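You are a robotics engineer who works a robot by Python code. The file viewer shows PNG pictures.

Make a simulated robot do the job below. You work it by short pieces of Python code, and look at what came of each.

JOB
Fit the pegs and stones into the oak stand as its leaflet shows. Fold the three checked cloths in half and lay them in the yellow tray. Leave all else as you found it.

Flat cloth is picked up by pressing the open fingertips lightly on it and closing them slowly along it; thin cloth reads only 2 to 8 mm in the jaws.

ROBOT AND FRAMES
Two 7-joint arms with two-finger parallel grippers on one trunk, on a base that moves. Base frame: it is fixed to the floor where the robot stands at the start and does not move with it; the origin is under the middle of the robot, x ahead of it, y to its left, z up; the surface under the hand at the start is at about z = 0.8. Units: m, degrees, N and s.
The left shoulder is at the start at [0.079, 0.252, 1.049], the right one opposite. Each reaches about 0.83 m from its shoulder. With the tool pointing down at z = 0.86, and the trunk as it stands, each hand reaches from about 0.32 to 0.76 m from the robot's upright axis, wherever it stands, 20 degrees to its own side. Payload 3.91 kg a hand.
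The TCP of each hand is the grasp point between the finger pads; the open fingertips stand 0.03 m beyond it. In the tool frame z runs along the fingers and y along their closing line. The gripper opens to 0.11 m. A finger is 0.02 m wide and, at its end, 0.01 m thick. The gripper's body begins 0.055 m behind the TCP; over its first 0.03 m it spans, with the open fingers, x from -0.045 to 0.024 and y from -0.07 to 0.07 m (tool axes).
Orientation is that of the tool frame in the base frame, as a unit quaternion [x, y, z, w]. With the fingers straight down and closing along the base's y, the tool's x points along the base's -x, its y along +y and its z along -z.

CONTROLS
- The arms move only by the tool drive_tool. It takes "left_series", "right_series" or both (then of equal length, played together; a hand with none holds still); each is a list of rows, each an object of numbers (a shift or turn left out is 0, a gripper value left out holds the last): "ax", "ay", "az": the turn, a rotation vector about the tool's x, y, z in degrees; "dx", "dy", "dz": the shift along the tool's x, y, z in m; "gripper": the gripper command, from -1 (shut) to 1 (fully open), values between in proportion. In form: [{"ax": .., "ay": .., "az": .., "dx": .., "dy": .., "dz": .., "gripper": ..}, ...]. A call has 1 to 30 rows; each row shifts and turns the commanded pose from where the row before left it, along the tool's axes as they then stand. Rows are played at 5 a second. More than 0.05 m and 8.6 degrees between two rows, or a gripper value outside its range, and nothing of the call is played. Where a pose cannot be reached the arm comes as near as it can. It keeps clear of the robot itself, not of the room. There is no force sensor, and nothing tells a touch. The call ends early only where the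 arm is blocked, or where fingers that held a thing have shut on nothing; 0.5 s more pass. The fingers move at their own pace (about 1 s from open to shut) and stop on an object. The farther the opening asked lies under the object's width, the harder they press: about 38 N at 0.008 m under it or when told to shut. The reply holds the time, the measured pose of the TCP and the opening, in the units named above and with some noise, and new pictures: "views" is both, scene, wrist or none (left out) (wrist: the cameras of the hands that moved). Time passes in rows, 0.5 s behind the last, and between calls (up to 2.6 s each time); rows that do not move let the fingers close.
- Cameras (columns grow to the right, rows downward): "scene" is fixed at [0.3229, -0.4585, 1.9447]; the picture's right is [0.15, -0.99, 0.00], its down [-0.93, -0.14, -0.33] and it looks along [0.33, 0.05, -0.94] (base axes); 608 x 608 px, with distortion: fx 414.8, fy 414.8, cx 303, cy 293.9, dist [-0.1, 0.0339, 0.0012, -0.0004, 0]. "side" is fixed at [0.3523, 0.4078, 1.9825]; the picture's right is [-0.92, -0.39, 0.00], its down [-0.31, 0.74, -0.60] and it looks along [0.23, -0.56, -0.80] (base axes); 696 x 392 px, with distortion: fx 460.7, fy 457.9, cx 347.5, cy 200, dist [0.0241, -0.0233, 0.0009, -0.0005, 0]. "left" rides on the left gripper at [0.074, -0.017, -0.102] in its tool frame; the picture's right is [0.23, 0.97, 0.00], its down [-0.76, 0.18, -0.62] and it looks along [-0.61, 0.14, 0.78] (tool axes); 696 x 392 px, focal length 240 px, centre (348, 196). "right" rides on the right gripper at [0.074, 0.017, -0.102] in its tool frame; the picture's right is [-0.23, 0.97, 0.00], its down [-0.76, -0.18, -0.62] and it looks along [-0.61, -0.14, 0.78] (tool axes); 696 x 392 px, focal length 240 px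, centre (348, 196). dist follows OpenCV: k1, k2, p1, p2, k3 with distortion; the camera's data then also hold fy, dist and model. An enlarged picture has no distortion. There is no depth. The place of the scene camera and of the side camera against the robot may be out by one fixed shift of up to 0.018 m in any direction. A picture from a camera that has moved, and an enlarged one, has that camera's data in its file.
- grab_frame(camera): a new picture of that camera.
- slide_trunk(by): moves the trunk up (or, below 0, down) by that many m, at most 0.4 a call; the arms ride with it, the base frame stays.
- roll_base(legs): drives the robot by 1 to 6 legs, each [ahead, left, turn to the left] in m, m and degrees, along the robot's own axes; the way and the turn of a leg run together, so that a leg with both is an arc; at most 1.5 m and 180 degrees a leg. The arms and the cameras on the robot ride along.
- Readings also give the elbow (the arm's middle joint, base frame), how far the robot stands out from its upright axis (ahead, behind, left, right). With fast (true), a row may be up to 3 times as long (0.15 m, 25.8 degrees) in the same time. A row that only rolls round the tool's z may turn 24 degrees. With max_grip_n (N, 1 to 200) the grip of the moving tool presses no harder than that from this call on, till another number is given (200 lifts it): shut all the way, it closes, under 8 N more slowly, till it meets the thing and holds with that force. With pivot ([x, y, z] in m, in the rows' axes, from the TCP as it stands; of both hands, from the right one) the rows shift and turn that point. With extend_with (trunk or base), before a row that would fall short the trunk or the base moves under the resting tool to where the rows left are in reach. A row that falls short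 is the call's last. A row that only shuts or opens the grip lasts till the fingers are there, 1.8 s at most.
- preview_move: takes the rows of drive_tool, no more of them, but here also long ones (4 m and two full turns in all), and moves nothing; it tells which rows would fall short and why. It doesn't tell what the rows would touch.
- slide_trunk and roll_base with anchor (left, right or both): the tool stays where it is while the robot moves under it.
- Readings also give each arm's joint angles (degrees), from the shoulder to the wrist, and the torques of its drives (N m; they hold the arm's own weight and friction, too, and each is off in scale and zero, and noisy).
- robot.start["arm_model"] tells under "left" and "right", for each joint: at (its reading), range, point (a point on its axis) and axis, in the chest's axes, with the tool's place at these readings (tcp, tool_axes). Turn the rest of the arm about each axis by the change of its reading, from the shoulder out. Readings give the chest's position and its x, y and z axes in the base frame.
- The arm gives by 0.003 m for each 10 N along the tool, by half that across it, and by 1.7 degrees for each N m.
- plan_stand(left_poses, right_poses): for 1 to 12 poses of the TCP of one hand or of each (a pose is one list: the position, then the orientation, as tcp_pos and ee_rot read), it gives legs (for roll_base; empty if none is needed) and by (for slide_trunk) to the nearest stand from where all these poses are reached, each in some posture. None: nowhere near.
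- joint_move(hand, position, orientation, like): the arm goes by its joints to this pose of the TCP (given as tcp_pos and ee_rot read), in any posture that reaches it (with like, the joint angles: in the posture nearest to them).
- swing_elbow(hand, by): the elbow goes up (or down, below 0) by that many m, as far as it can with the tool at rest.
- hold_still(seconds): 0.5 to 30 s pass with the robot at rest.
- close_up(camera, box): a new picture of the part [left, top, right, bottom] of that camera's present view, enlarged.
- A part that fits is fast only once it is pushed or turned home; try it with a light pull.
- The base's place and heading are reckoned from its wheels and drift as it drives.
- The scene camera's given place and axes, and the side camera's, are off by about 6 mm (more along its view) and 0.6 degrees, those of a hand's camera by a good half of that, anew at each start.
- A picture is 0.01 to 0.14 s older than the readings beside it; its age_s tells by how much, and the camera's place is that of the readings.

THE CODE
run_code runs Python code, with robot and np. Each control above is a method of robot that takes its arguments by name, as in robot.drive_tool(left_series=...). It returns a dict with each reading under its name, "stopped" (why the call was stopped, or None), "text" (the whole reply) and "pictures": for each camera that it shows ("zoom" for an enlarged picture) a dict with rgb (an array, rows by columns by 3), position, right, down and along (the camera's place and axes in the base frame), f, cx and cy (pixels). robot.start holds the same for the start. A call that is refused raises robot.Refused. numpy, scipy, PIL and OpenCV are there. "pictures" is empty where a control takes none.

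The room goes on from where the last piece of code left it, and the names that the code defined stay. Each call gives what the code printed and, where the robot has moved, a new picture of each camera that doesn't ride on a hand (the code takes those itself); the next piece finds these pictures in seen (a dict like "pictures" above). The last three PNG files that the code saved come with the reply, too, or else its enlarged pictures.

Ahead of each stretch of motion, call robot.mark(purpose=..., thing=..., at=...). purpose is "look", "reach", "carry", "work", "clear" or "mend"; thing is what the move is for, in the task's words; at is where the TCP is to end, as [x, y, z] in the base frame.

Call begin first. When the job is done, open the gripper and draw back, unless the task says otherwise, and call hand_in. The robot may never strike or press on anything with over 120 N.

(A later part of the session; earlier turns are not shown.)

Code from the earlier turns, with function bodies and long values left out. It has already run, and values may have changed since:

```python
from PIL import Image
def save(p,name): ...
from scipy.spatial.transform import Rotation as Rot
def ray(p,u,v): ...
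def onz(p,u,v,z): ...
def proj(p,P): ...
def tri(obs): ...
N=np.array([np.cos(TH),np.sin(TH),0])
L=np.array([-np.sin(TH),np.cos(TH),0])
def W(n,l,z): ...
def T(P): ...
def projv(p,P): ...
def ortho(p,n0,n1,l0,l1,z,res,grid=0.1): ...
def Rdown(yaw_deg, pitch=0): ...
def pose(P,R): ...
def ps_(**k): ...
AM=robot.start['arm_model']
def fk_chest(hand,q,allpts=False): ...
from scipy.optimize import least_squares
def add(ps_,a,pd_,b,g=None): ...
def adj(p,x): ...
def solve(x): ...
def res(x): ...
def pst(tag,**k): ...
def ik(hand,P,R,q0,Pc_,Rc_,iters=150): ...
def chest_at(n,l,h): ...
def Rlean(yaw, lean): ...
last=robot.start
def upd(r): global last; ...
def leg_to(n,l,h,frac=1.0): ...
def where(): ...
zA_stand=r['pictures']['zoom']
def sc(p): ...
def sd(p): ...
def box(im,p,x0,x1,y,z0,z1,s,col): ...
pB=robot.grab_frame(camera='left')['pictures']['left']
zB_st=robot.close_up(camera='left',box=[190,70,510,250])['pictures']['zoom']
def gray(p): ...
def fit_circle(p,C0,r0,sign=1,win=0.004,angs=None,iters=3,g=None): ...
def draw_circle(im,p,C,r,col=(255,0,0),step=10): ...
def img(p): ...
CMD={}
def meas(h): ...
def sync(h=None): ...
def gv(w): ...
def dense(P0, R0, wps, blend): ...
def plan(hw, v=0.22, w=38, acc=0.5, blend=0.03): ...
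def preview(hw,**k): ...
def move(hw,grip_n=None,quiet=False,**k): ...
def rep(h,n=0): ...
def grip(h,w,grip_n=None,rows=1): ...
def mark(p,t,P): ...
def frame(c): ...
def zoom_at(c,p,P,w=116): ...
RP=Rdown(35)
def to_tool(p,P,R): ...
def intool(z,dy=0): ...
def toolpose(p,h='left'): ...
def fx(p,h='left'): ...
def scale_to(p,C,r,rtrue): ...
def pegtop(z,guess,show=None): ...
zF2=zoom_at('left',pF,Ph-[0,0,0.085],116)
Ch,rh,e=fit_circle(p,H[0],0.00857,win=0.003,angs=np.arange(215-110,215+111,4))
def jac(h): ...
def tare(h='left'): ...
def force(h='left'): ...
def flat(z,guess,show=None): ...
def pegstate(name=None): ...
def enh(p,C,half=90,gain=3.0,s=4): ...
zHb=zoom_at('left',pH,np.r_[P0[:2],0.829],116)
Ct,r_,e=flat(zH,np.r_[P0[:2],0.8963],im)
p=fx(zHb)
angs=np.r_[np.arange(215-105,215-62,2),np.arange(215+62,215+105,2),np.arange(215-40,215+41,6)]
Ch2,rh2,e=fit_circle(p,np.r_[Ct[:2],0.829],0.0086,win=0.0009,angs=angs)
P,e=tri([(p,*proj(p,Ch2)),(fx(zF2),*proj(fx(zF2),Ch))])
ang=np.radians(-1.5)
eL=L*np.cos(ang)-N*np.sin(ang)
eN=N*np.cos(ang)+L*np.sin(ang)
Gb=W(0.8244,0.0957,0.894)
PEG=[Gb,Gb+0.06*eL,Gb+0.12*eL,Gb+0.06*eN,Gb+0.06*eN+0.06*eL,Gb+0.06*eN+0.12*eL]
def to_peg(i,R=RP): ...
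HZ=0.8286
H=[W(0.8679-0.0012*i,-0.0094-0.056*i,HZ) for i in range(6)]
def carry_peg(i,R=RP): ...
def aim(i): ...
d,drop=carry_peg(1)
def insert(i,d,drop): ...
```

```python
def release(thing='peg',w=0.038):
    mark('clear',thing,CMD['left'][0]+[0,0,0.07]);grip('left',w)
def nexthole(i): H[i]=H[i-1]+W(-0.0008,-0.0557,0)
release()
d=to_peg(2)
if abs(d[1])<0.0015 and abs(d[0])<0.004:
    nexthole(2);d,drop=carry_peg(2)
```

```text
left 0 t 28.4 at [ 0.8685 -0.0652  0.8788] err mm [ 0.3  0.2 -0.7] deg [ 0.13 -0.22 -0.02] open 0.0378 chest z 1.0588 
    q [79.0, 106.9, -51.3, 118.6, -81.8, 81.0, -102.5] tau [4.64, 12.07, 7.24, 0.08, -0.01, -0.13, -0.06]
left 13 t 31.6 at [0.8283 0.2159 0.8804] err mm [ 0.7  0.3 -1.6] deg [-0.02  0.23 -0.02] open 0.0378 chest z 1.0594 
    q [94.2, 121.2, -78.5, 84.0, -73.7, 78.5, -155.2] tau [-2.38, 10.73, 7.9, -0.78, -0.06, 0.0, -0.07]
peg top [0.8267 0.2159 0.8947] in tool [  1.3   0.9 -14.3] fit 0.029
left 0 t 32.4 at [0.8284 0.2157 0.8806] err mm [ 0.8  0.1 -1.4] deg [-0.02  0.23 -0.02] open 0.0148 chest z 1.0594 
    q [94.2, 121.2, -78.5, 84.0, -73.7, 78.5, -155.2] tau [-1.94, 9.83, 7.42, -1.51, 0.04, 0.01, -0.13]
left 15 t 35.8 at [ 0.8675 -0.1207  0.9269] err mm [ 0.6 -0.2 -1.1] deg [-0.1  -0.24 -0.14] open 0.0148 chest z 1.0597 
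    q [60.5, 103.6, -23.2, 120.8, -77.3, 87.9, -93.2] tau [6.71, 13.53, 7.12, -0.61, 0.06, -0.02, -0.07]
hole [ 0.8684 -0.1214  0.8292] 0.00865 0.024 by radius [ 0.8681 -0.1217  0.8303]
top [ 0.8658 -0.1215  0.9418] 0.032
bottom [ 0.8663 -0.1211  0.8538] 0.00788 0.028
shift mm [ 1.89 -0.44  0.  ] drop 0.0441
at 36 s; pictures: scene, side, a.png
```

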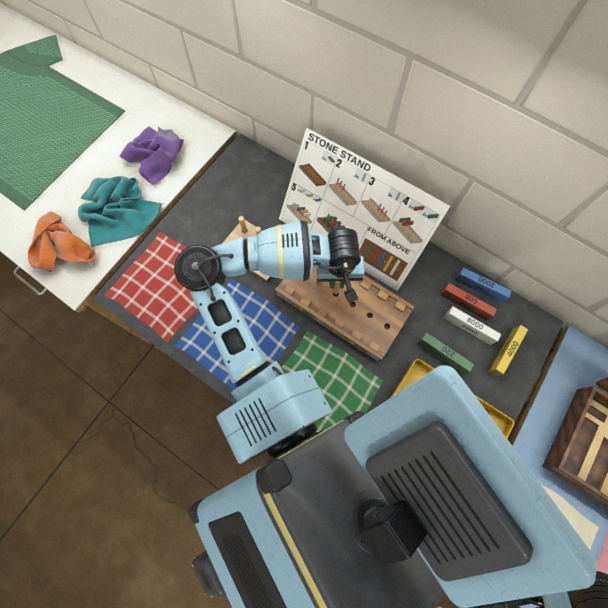

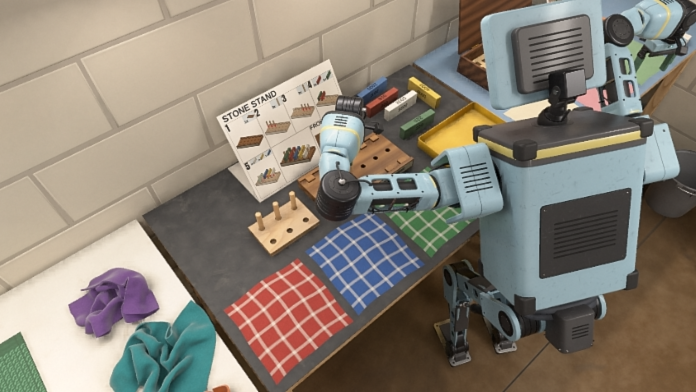

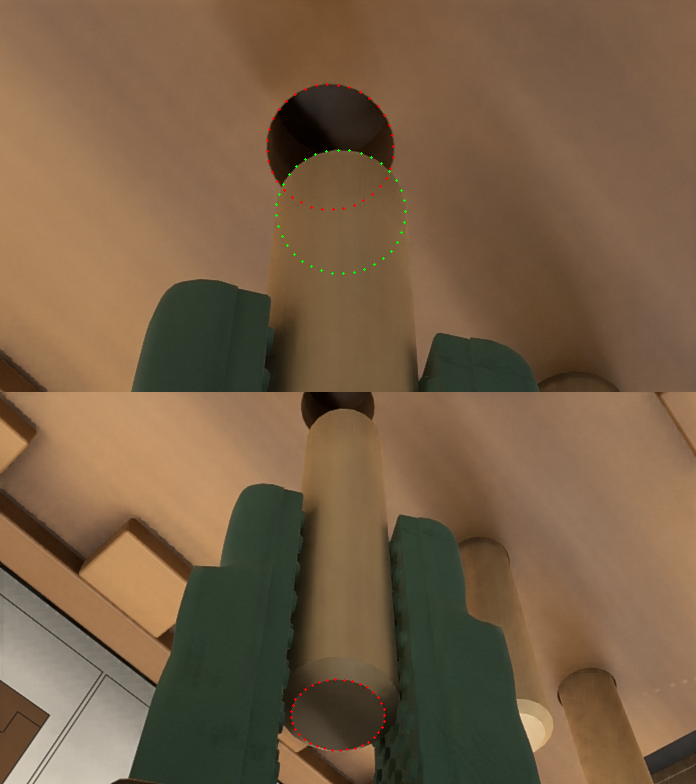

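```python
ok=insert(2,d,drop)
if ok:
    release();d=to_peg(3);print('elbow',T(last['left_elbow']))
    if abs(d[1])<0.0015 and abs(d[0])<0.004:
        nexthole(3);H[3]+=W(0.001,0,0);d,drop=carry_peg(3);print('elbow',T(last['left_elbow']))
```

```text
left 6 t 37.3 at [ 0.8693 -0.1208  0.8822] err mm [0.6 0.1 3.3] deg [-0.09 -0.35 -0.25] open 0.0148 chest z 1.0597 
    q [58.1, 102.7, -28.7, 121.6, -82.0, 81.3, -92.7] tau [3.97, 12.06, 4.92, 0.43, 0.08, -0.27, -0.06]
force [ 0.3 -1.2 -8.5]
   peg top [ 0.8672 -0.1219  0.8976] in tool [  2.1   0.1 -15.6] fit 0.042
protrusion 0.0678 elbow [0.6592 0.1021 1.1129]
left 0 t 38.0 at [ 0.8695 -0.1208  0.878 ] err mm [ 0.7  0.1 -0.9] deg [-0.13  0.22 -0.25] open 0.0378 chest z 1.0596 
    q [58.0, 102.5, -29.2, 121.4, -81.9, 80.9, -93.0] tau [5.89, 15.15, 7.29, 0.18, 0.07, -0.04, -0.06]
left 12 t 41.1 at [0.8856 0.0939 0.8809] err mm [ 1.2 -0.2 -1.1] deg [-0.12  0.11 -0.25] open 0.0378 chest z 1.0597 
    q [74.9, 116.4, -60.6, 96.7, -71.6, 73.1, -135.1] tau [1.69, 14.18, 6.94, -1.14, -0.07, -0.06, 0.0]
peg top [0.8855 0.0945 0.8953] in tool [ -0.5   0.4 -14.5] fit 0.032
elbow [0.5879 0.1187 1.1511]
left 0 t 41.6 at [0.8855 0.0939 0.8809] err mm [ 1.1 -0.3 -1.1] deg [-0.12  0.11 -0.25] open 0.0148 chest z 1.0597 
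    q [74.9, 116.4, -60.6, 96.7, -71.6, 73.1, -135.1] tau [2.01, 13.57, 7.06, -1.65, 0.14, -0.07, -0.13]
left 13 t 44.8 at [ 0.8687 -0.1773  0.9275] err mm [ 0.7  0.  -0.5] deg [0.1  0.24 0.09] open 0.0148 chest z 1.0596 
    q [28.3, 111.3, 4.6, 121.6, -71.7, 78.8, -86.3] tau [8.22, 13.89, 7.28, -1.85, 0.15, -0.02, -0.03]
hole [ 0.8679 -0.179   0.8297] 0.0086 0.028 by radius [ 0.8679 -0.179   0.8298]
top [ 0.8688 -0.1771  0.9432] 0.04
bottom [ 0.8689 -0.1768  0.8552] 0.00778 0.035
shift mm [-1.01 -2.22  0.  ] drop 0.0454
elbow [0.6874 0.0667 1.1691]
at 45 s; pictures: scene, side, b.png, a.png
```

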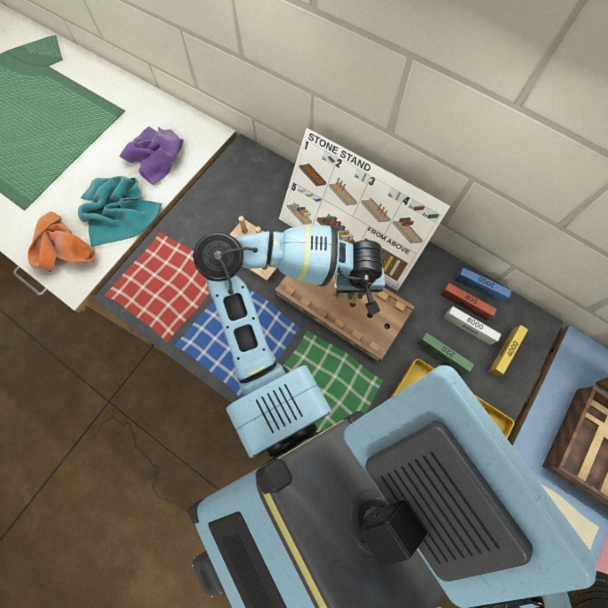

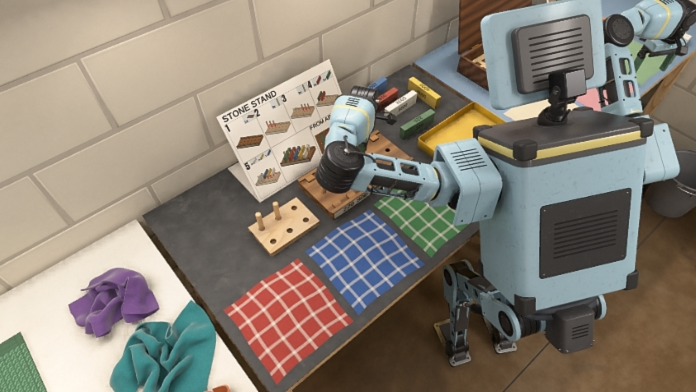

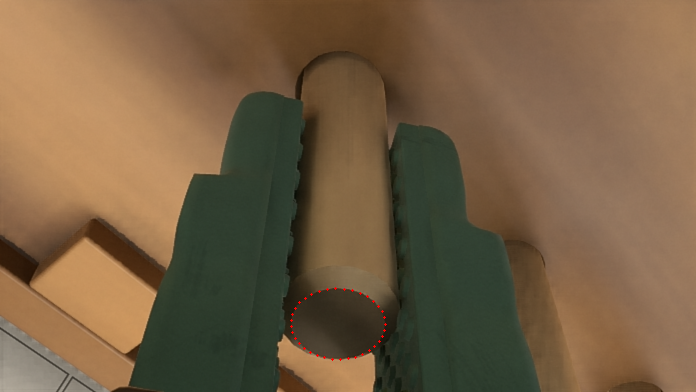

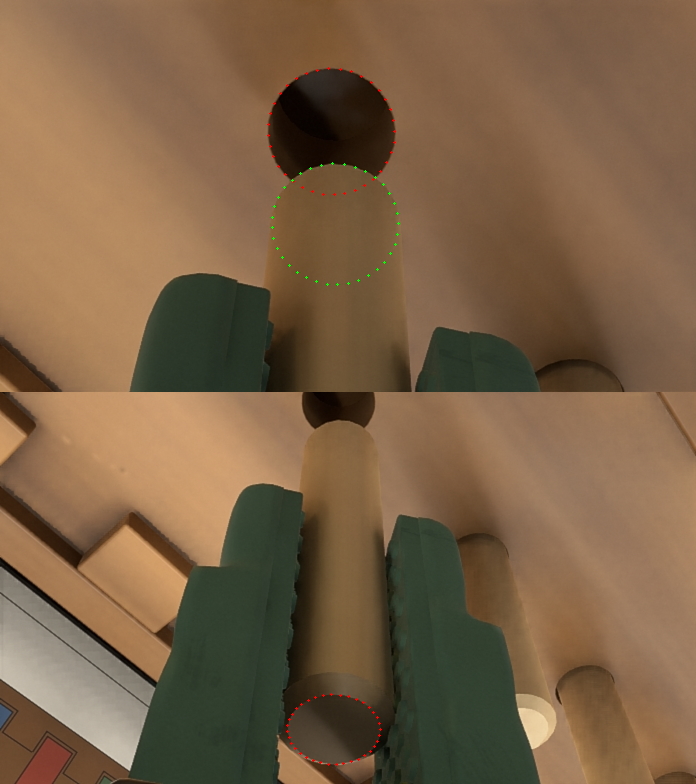

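```python
ok=insert(3,d,drop)
if ok:
    release();d=to_peg(4);print('elbow',T(last['left_elbow']))
    if abs(d[1])<0.0015 and abs(d[0])<0.004:
        nexthole(4);d,drop=carry_peg(4);print('elbow',T(last['left_elbow']))
```

```text
left 6 t 46.2 at [ 0.8676 -0.1802  0.8816] err mm [ 0.6 -0.8  4. ] deg [ 0.24 -0.1  -0.14] open 0.0148 chest z 1.0597 
    q [21.5, 109.9, 4.0, 123.1, -77.6, 73.0, -83.9] tau [5.78, 11.39, 4.17, -0.56, 0.12, -0.32, -0.12]
force [  0.4  -1.6 -11. ]
   peg top [ 0.8675 -0.1802  0.8974] in tool [ -0.    0.  -15.9] fit 0.042
protrusion 0.0677 elbow [0.7001 0.0638 1.1559]
left 0 t 47.1 at [ 0.8676 -0.18    0.877 ] err mm [ 0.6 -0.5 -0.6] deg [ 0.24 -0.1  -0.14] open 0.0378 chest z 1.0595 
    q [21.1, 109.8, 3.8, 123.3, -78.2, 72.5, -83.7] tau [8.14, 12.85, 6.93, -0.15, 0.05, -0.11, -0.06]
left 15 t 50.6 at [0.8867 0.1532 0.8809] err mm [ 0.8 -0.9 -1.1] deg [-0.03  0.34 -0.14] open 0.0378 chest z 1.059 
    q [72.5, 116.3, -62.9, 85.7, -67.3, 72.7, -147.1] tau [1.03, 15.23, 6.46, -2.4, -0.02, -0.18, -0.12]
peg top [0.8864 0.1545 0.8965] in tool [ -0.3   1.2 -15.6] fit 0.034
elbow [0.5923 0.1162 1.152 ]
left 0 t 51.3 at [0.8865 0.1541 0.8811] err mm [ 0.6 -0.  -0.9] deg [-0.03  0.34 -0.14] open 0.0148 chest z 1.059 
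    q [72.6, 116.4, -63.1, 85.6, -67.2, 72.7, -147.2] tau [1.75, 16.45, 7.03, -2.58, 0.07, 0.02, -0.05]
left 16 t 54.9 at [ 0.8674 -0.2346  0.9275] err mm [ 0.6  0.1 -0.5] deg [-0.26  0.32 -0.25] open 0.0148 chest z 1.0603 
    q [15.8, 126.3, 11.1, 121.5, -63.0, 65.1, -83.4] tau [10.12, 9.82, 5.95, -2.76, 0.04, -0.06, -0.08]
hole [ 0.8669 -0.2358  0.8298] 0.00858 0.029 by radius [ 0.867  -0.2356  0.8292]
top [ 0.867  -0.2341  0.9432] 0.039
bottom [ 0.8674 -0.2341  0.8552] 0.00792 0.028
shift mm [-0.47 -1.64  0.  ] drop 0.0457
elbow [0.7103 0.0054 1.2329]
at 55 s; pictures: scene, side, b.png, a.png
```

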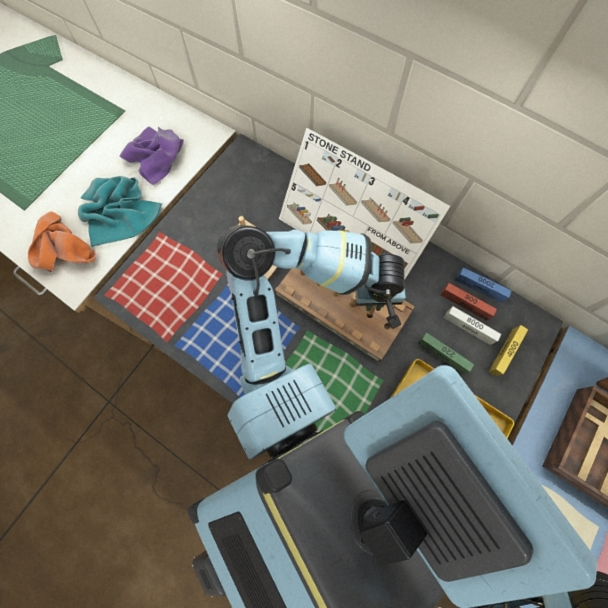

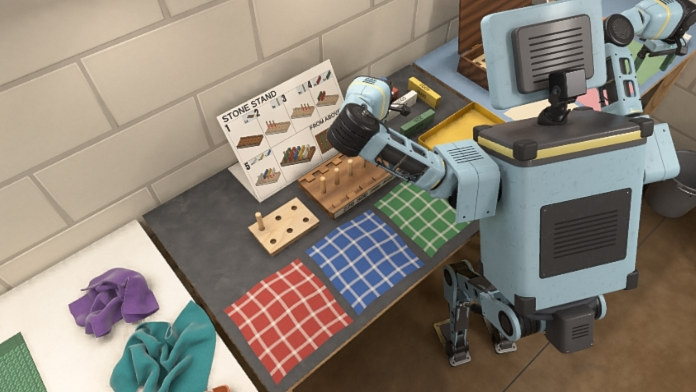

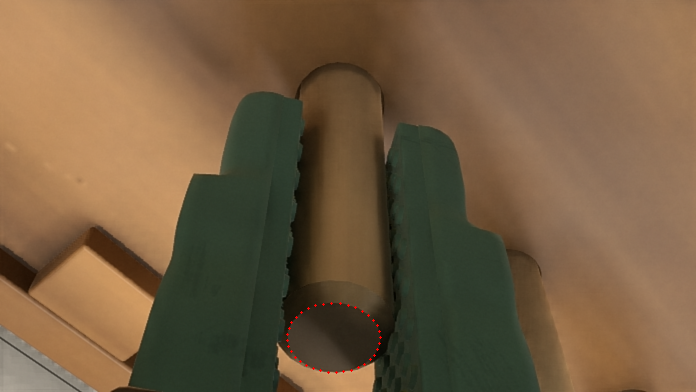

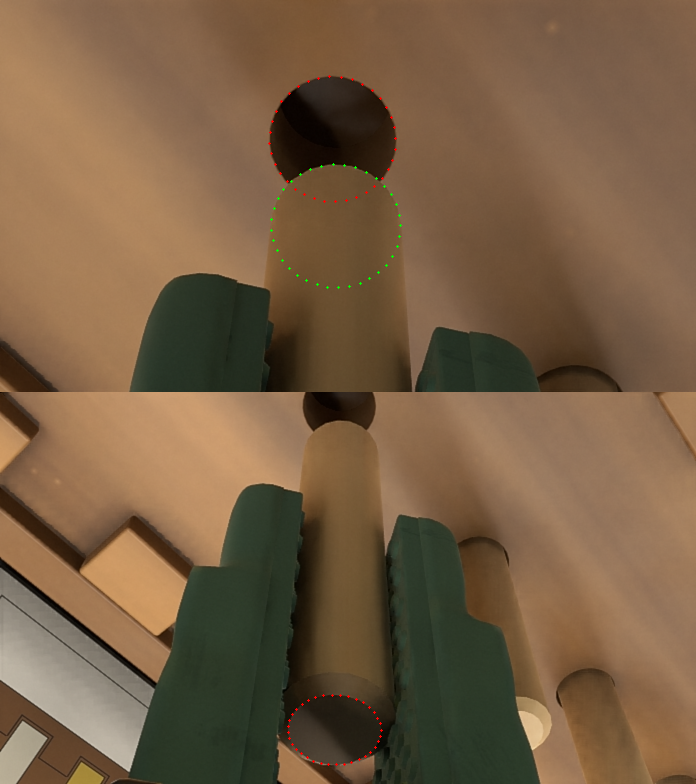

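```python
ok=insert(4,d,drop)
if ok:
    release();PEG[5]=PEG[5]+W(0,0.001,0.001);d=to_peg(5);print('elbow',T(last['left_elbow']))
    nexthole(5);P=CMD['left'][0];Ph=np.r_[H[5][:2],0.928]
    preview({'left':[(np.r_[P[:2],1.002],RP,None,0.18),(np.r_[Ph[:2],1.002],RP,None),(Ph-[0,0,0.05],RP,None,0.15)]},blend=0.035)
```

```text
left 6 t 56.5 at [ 0.8668 -0.2363  0.8808] err mm [0.6 0.  3.5] deg [-0.12  0.11 -0.25] open 0.0148 chest z 1.0605 
    q [8.8, 126.3, 10.3, 122.7, -68.7, 58.4, -80.3] tau [6.99, 9.09, 4.0, -0.76, 0.09, -0.33, -0.11]
force [ -0.6  -1.8 -10.1]
   peg top [ 0.8664 -0.2361  0.8968] in tool [  0.2   0.  -16.4] fit 0.042
protrusion 0.0673 elbow [ 0.7293 -0.0039  1.2209]
left 0 t 57.1 at [ 0.8666 -0.2362  0.8766] err mm [ 0.3  0.1 -0.7] deg [-0.13  0.22 -0.25] open 0.0378 chest z 1.0603 
    q [8.3, 126.4, 10.2, 122.9, -69.2, 57.9, -79.9] tau [10.8, 9.29, 5.32, -1.4, -0.04, 0.02, -0.01]
left 17 t 61.0 at [0.8884 0.2159 0.882 ] err mm [ 0.9  0.8 -1. ] deg [-0.24  0.1   0.09] open 0.0378 chest z 1.0585 
    q [70.5, 113.9, -64.7, 71.4, -63.1, 74.1, -159.3] tau [1.6, 16.86, 6.29, -2.61, 0.1, -0.01, -0.13]
peg top [0.8874 0.2146 0.8966] in tool [  1.4  -0.6 -14.9] fit 0.035
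elbow [0.605  0.1158 1.143 ]
20 rows: every row is in reach
at 61 s; pictures: scene, side, b.png, a.png
```

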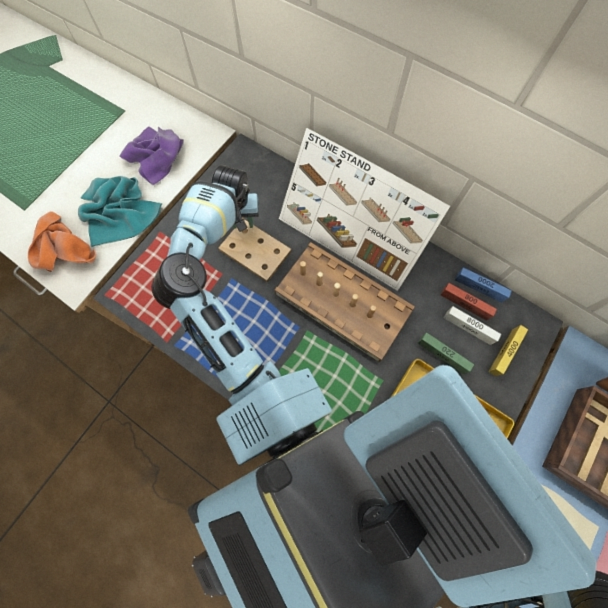

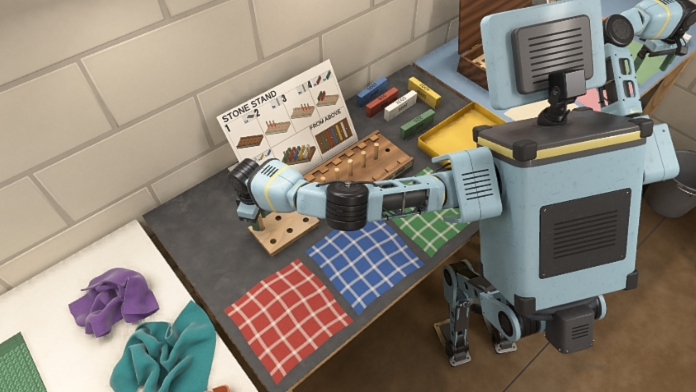

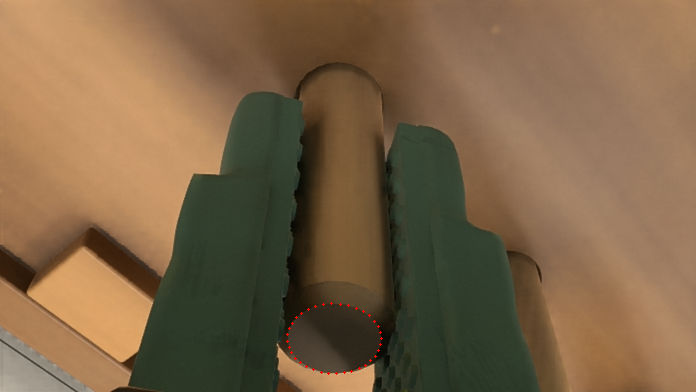

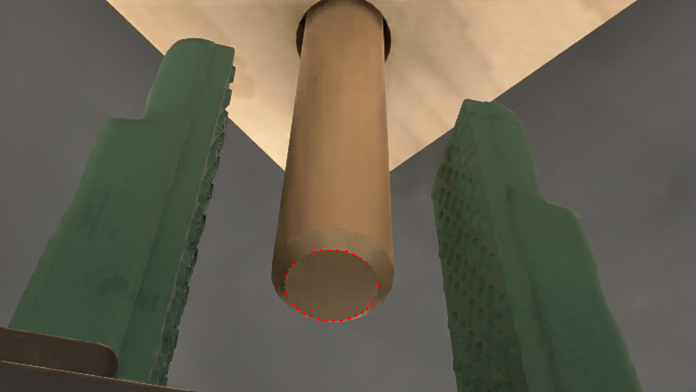

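```python
d,drop=carry_peg(5);print('elbow',T(last['left_elbow']))
```

```text
left 0 t 61.5 at [0.8884 0.216  0.8821] err mm [ 0.8  0.9 -0.9] deg [-0.34 -0.03  0.09] open 0.0148 chest z 1.0585 
    q [70.5, 113.9, -64.7, 71.4, -63.1, 74.1, -159.3] tau [1.38, 16.17, 6.7, -2.56, 0.02, -0.11, -0.04]
left 19 t 65.8 at [ 0.8652 -0.291   0.9282] err mm [-0.5  0.4  0.2] deg [-0.12  0.11 -0.25] open 0.0148 chest z 1.06 
    q [6.2, 133.8, 20.9, 119.5, -59.7, 61.8, -77.8] tau [10.88, 8.28, 5.09, -3.8, 0.13, -0.13, -0.17]
hole [ 0.8659 -0.2923  0.8295] 0.00858 0.03 by radius [ 0.866  -0.2922  0.829 ]
top [ 0.8637 -0.2917  0.9431] 0.04
bottom [ 0.8641 -0.2916  0.8551] 0.00797 0.032
shift mm [ 1.89 -0.7   0.  ] drop 0.0459
elbow [ 0.7351 -0.0434  1.249 ]
at 66 s; pictures: scene, side, a.png
```

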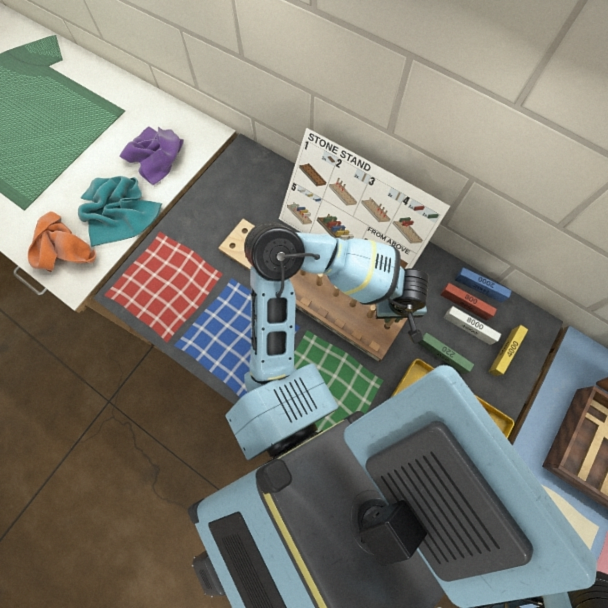

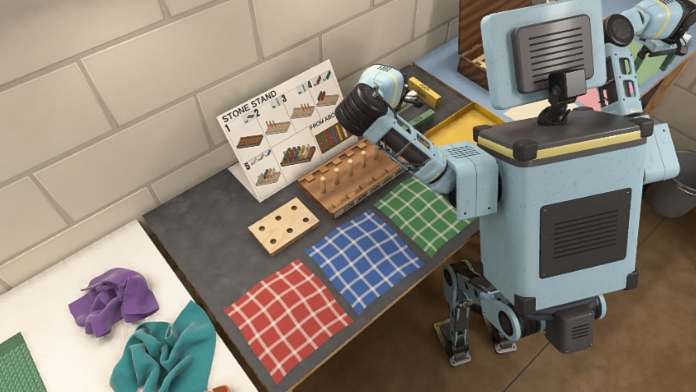

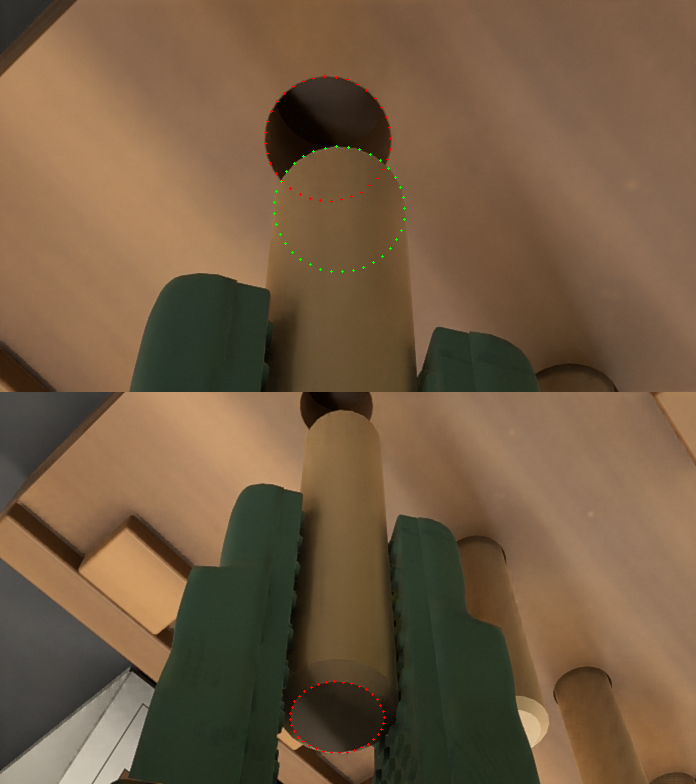

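```python
ok=insert(5,d-W(0.0006,0,0),drop-0.001)
if ok: release(w=0.045)
Image.fromarray(ortho(fx(zA_stand),0.76,0.98,-0.35,0.04,0.835,0.0003,0.05)).save('a.png')
Image.fromarray(ortho(fx(zB_st),0.85,1.16,-0.66,-0.32,0.85,0.0004,0.05)).save('c.png')
```

```text
left 6 t 67.4 at [ 0.8669 -0.2923  0.881 ] err mm [-0.1 -0.2  2.9] deg [-0.11 -0.12  0.09] open 0.0148 chest z 1.0601 
    q [-0.1, 134.8, 19.4, 120.3, -64.9, 55.0, -74.6] tau [8.88, 6.95, 4.02, -1.68, 0.14, -0.36, -0.09]
force [-1.1 -1.4 -7.1]
   peg top [ 0.865  -0.2934  0.8964] in tool [  1.9   0.  -15.7] fit 0.032
protrusion 0.0672 elbow [ 0.7542 -0.0573  1.2361]
left 0 t 68.0 at [ 0.8665 -0.2924  0.8775] err mm [-0.5 -0.3 -0.6] deg [ 0.01 -0.11 -0.02] open 0.0448 chest z 1.0599 
    q [-0.4, 134.9, 19.3, 120.5, -65.3, 54.6, -74.3] tau [12.72, 6.45, 5.17, -1.91, -0.02, -0.06, -0.11]
at 68 s; pictures: scene, side, b.png, a.png, c.png
```

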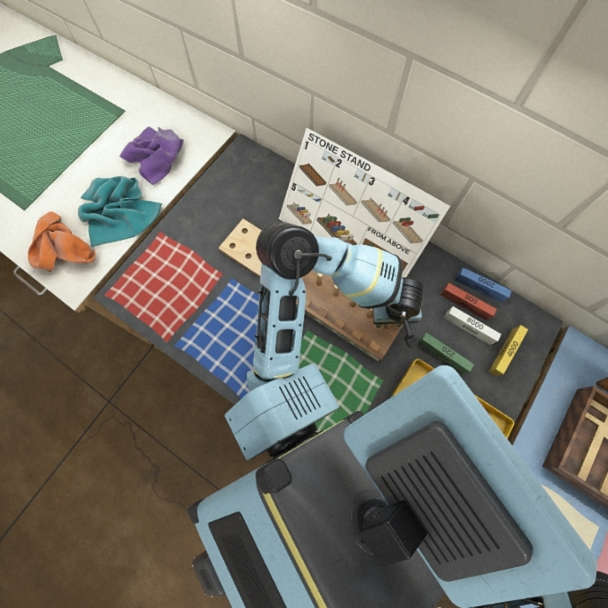

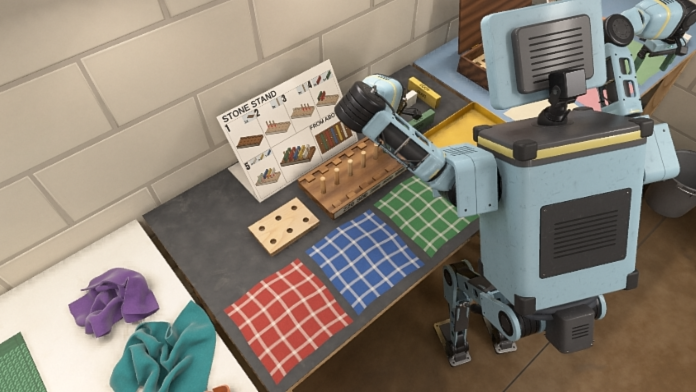

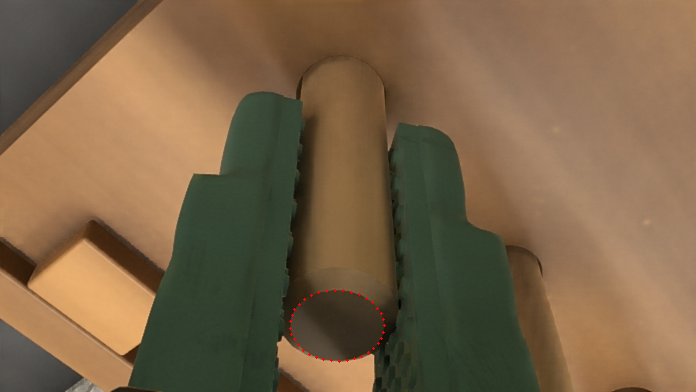

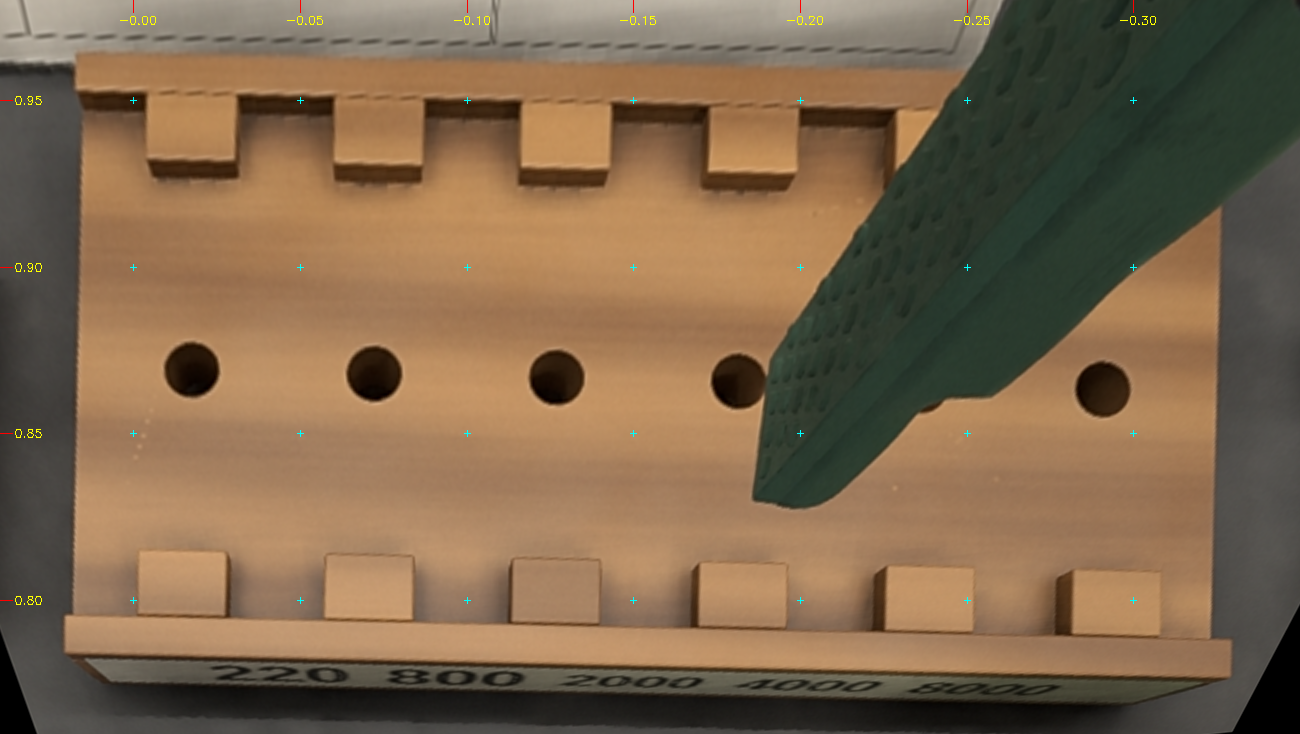

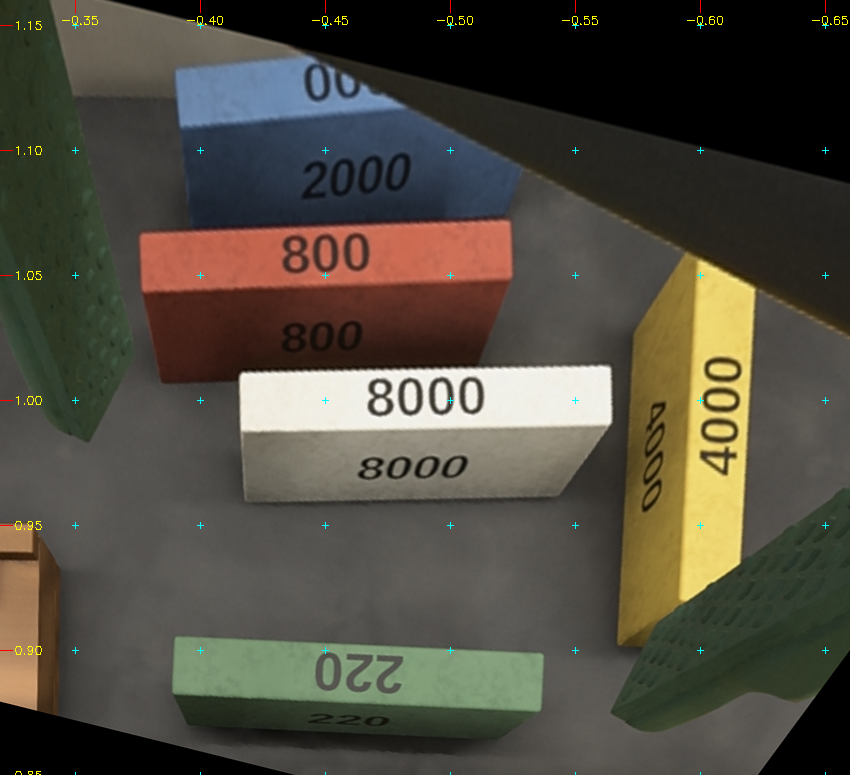

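```python
ST={'green':(W(0.8915,-0.4635,0.847),-2.6),'red':(W(1.061,-0.4507,0.847),2.15),'white':(W(1.003,-0.4912,0.847),1.1),'blue':(W(1.131,-0.466,0.847),5.5),'yellow':(W(0.995,-0.609,0.847),-92.9)}
def stone_grasp(k,off=0.03):
    C,th=ST[k];R=Rdown(90+th);return C+R[:,0]*off-[0,0,0.002],R
Pg,Rg=stone_grasp('green');P=CMD['left'][0]
preview({'left':[(np.r_[P[:2],0.96],RP,None),(Pg+[0,0,0.1],Rg,None),(Pg,Rg,None)]})
Pch=np.array(last['chest position']);Rch=np.array(last['chest axes']).T
def fkb(h,q):
    p,R,pts,axs=fk_chest(h,q,True);return Pch+Rch@p,Rch@R,(Rch@pts.T).T+Pch
for zs in(0.96,):
    q0,e,m=ik('left',np.r_[P[:2],zs],RP,last['left_joint angles'],Pch,Rch,60);print(q0.round(0))
    for seed in([135,40,-100,100,-85,90,0],[150,40,-115,100,-70,85,0],[165,30,-130,100,-55,75,0]):
        q1,e,m=ik('left',Pg+[0,0,0.09],Rg,seed,Pch,Rch,60);print(q1.round(0),e)
        for t in np.linspace(0,1,9):
            p,R,pts=fkb('left',q0+(q1-q0)*t);print('   ',T(p),T(R[:,2]).round(2),'elbow',T(pts[3]))
Image.fromarray(ortho(fx(pB),0.75,1.0,-0.8,-0.3,0.835,0.0006,0.05)).save('a.png')
```

```text
13 rows: left hand would fall short: row 11 (row 11: joint 2 at its end (1 is at the shoulder); short by 0.042 m and 0.0 degrees; another posture of the arm reaches the last pose; with extend_with the robot looks for a place from which the rows are in reach)
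[  2. 125.  35. 118. -64.  76. -74.]
[137.  32. -96.  91. -78.  91.  -7.] 1.5616342462799288e-16
    [ 0.8671 -0.2921  0.96  ] [-0.  0. -1.] elbow [ 0.7442 -0.0162  1.2135]
    [ 0.8995 -0.2133  0.9676] [ 0.02 -0.11 -0.99] elbow [0.7043 0.0489 1.1803]
    [ 0.9108 -0.1694  0.9442] [ 0.   -0.25 -0.97] elbow [0.6834 0.087  1.1207]
    [ 0.9157 -0.1756  0.9057] [-0.06 -0.39 -0.92] elbow [0.6891 0.0926 1.0535]
    [ 0.9183 -0.2283  0.8745] [-0.16 -0.48 -0.86] elbow [0.7196 0.0662 0.9992]
    [ 0.9148 -0.308   0.8647] [-0.26 -0.48 -0.84] elbow [0.765  0.014  0.9748]
    [ 0.9032 -0.3902  0.8756] [-0.3  -0.38 -0.88] elbow [ 0.81   -0.0535  0.9888]
    [ 0.8906 -0.4551  0.8997] [-0.22 -0.21 -0.95] elbow [ 0.8386 -0.1247  1.0394]
    [ 0.8902 -0.4935  0.935 ] [-0.  0. -1.] elbow [ 0.8384 -0.1894  1.1159]
[137.  32. -98.  91. -78.  90.  -7.] 2.0251110615205146e-16
    [ 0.8671 -0.2921  0.96  ] [-0.  0. -1.] elbow [ 0.7442 -0.0162  1.2135]
    [ 0.8994 -0.2132  0.9674] [ 0.02 -0.11 -0.99] elbow [0.7041 0.049  1.1802]
    [ 0.9107 -0.1698  0.9438] [ 0.   -0.25 -0.97] elbow [0.6832 0.0872 1.1205]
    [ 0.9155 -0.1768  0.9052] [-0.06 -0.4  -0.92] elbow [0.6891 0.0926 1.0532]
    [ 0.9179 -0.2304  0.8743] [-0.16 -0.49 -0.86] elbow [0.72   0.0658 0.9992]
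    [ 0.914  -0.3107  0.8649] [-0.26 -0.48 -0.84] elbow [0.7657 0.0133 0.9755]
    [ 0.902  -0.3926  0.876 ] [-0.3  -0.38 -0.87] elbow [ 0.8107 -0.0543  0.9905]
    [ 0.8894 -0.4566  0.8998] [-0.22 -0.21 -0.95] elbow [ 0.8388 -0.1253  1.0423]
    [ 0.8902 -0.4935  0.935 ] [-0.  0. -1.] elbow [ 0.8376 -0.1894  1.1197]
[138.  32. -99.  91. -77.  89.  -7.] 1.7857019285826e-16
    [ 0.8671 -0.2921  0.96  ] [-0.  0. -1.] elbow [ 0.7442 -0.0162  1.2135]
    [ 0.8994 -0.2132  0.9673] [ 0.02 -0.11 -0.99] elbow [0.7039 0.0492 1.1802]
    [ 0.9105 -0.1701  0.9435] [-0.   -0.26 -0.97] elbow [0.6831 0.0873 1.1203]
    [ 0.9152 -0.1779  0.9048] [-0.07 -0.4  -0.91] elbow [0.6892 0.0926 1.0529]
    [ 0.9175 -0.2322  0.8741] [-0.16 -0.49 -0.86] elbow [0.7204 0.0655 0.9991]
    [ 0.9132 -0.313   0.865 ] [-0.26 -0.49 -0.83] elbow [0.7664 0.0127 0.9761]
    [ 0.9008 -0.3948  0.8763] [-0.31 -0.39 -0.87] elbow [ 0.8113 -0.0551  0.992 ]
    [ 0.8884 -0.458   0.8999] [-0.23 -0.21 -0.95] elbow [ 0.8389 -0.1259  1.0448]
    [ 0.8902 -0.4935  0.935 ] [-0.  0. -1.] elbow [ 0.8369 -0.1895  1.1231]
at 69 s; pictures: scene, side, a.png
```

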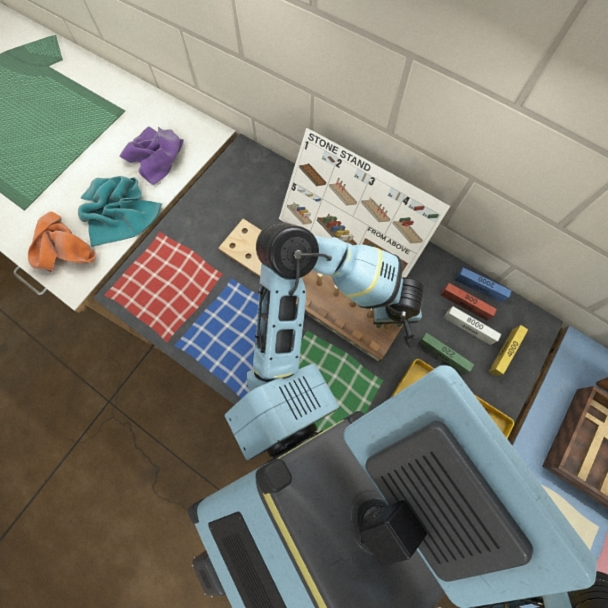

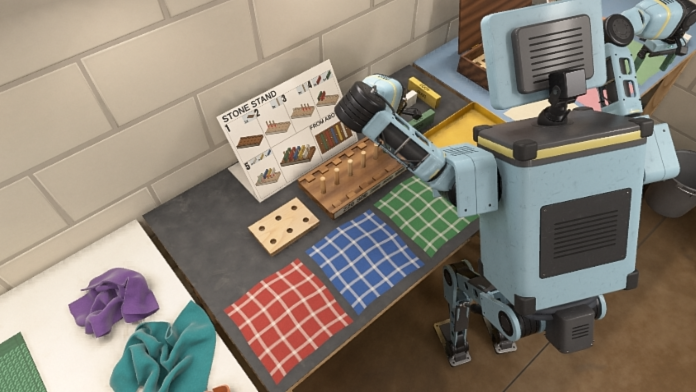

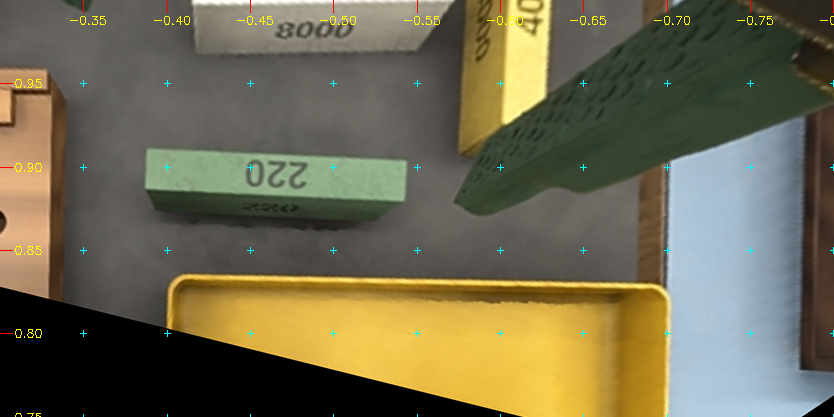

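```python
def ikfix(hand,P,R,q0,j,val):
    rng=np.array(AM[hand]['range'])
    def f(q):
        p,Rr=fk_chest(hand,q);p=Pch+Rch@p;Rr=Rch@Rr
        return np.r_[(p-P),0.3*Rot.from_matrix(R@Rr.T).as_rotvec(),0.01*(q[j]-val)]
    s=least_squares(f,np.clip(q0,rng[:,0]+1,rng[:,1]-1),bounds=(rng[:,0],rng[:,1]));return s.x,np.linalg.norm(s.fun[:6])
for Ps_,Pe_ in[(np.r_[P[:2],1.0],np.r_[Pg[:2],0.95]),(np.r_[P[:2],1.04],np.r_[Pg[:2],0.96]),(W(0.87,-0.36,1.05),np.r_[Pg[:2],0.96])]:
    q0,e,m=ik('left',Ps_,RP,last['left_joint angles'],Pch,Rch,60);print('start',T(Ps_),q0.round(0))
    for j1 in(135,150,165):
        q1,e=ikfix('left',Pe_,Rg,[135,40,-100,100,-85,90,0],0,j1)
        tr=[fkb('left',q0+(q1-q0)*t) for t in np.linspace(0,1,21)]
        pz=np.array([T(x[0]) for x in tr]);ez=np.array([x[2][3][2] for x in tr])
        print('  ',q1.round(0),round(e,4),'min z',pz[pz[:,2].argmin()],'max l',pz[:,1].max().round(3),'max n',pz[:,0].max().round(3),'elbow min',ez.min().round(3))
```

```text
start [ 0.867  -0.2921  1.    ] [  6. 127.  36. 115. -59.  80. -76.]
   [135.  32. -92.  90. -80.  95.  -7.] 0.0 min z [ 0.921  -0.311   0.8865] max l -0.158 max n 0.924 elbow min 0.978
   [ 150.   29. -114.   90.  -66.   81.  -11.] 0.0 min z [ 0.9083 -0.3262  0.8897] max l -0.171 max n 0.916 elbow min 0.989
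   [ 165.   19. -138.   90.  -46.   66.  -21.] 0.0 min z [ 0.882  -0.3622  0.8923] max l -0.187 max n 0.903 elbow min 0.987
start [ 0.867  -0.2921  1.04  ] [  9. 128.  38. 111. -55.  85. -78.]
   [135.  32. -90.  90. -80.  96.  -7.] 0.0 min z [ 0.927  -0.3005  0.9035] max l -0.148 max n 0.929 elbow min 0.983
   [ 150.   29. -112.   90.  -66.   83.  -11.] 0.0 min z [ 0.9164 -0.3136  0.9084] max l -0.16 max n 0.922 elbow min 0.995
   [ 165.   20. -136.   90.  -47.   68.  -21.] 0.0 min z [ 0.8944 -0.3467  0.9123] max l -0.175 max n 0.91 elbow min 0.995
start [ 0.87 -0.36  1.05] [ -5. 135.  54. 104. -56.  88. -71.]
   [135.  32. -90.  90. -80.  96.  -7.] 0.0 min z [ 0.9369 -0.3111  0.9015] max l -0.126 max n 0.944 elbow min 0.98
   [ 150.   29. -112.   90.  -66.   83.  -11.] 0.0 min z [ 0.9285 -0.3236  0.9065] max l -0.139 max n 0.94 elbow min 0.993
   [ 165.   20. -136.   90.  -47.   68.  -21.] 0.0 min z [ 0.9073 -0.3594  0.9104] max l -0.158 max n 0.932 elbow min 0.992
at 69 s; pictures: none, as the robot has not moved
```

```python
mark('clear','peg',np.r_[P[:2],1.005])
move({'left':[(np.r_[P[:2],1.005],RP,None)]})
pI=frame('left');save(pI,'a.png')
def jm(h,P,R,like=None):
    kw=dict(hand=h,position=[float(x) for x in P],orientation=[float(x) for x in Rot.from_matrix(R).as_quat()])
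    if like is not None: kw['like']=[float(x) for x in like]
    r=upd(robot.joint_move(**kw));CMD[h]=(np.array(P,float),R);print('stopped',r['stopped']);rep(h);return r
for ze in(1.005,1.06,1.12):
    Pe_=np.r_[Pg[:2],ze];q1,e=ikfix('left',Pe_,Rg,[135,40,-100,100,-85,90,0],0,150)
    mark('reach','green stone',Pe_)
    try:
        jm('left',Pe_,Rg,q1);break
    except robot.Refused as ex: print(ze,'refused',ex)
where()
pJ=frame('left');save(pJ,'b.png')
```

```text
left 5 t 70.3 at [ 0.867  -0.2916  1.0047] err mm [-0.1  0.4 -0.3] deg [-0.1  -0.12  0.2 ] open 0.0448 chest z 1.0599 
    q [13.2, 134.2, 25.1, 114.5, -52.2, 73.0, -81.3] tau [10.53, 8.81, 5.82, -3.71, 0.15, 0.07, -0.02]
stopped None
left 0 t 76.1 at [ 0.89   -0.4938  1.0048] err mm [-0.1 -0.3 -0.2] deg [ 0.06 -0.1  -0.01] open 0.0448 chest z 1.0596 
    q [148.2, 29.6, -102.0, 86.7, -68.6, 92.2, -10.2] tau [18.19, -0.25, 6.94, -1.7, -0.09, 0.07, -0.11]
t 76.1 base [ 0.3228 -0.3794] -27.4 chest z 1.0596
  left [ 0.89   -0.4938  1.0048] open 0.0448 q [148.2, 29.6, -102.0, 86.7, -68.6, 92.2, -10.2] elbow [ 0.8212 -0.1939  1.1719]
  right [ 0.4402 -1.0927  1.0197] open 0.11 q [154.0, -0.1, 97.2, 86.4, 58.3, 85.6, 96.9] elbow [ 0.5233 -0.7953  1.2171]
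at 76 s; pictures: scene, side, a.png, b.png
```

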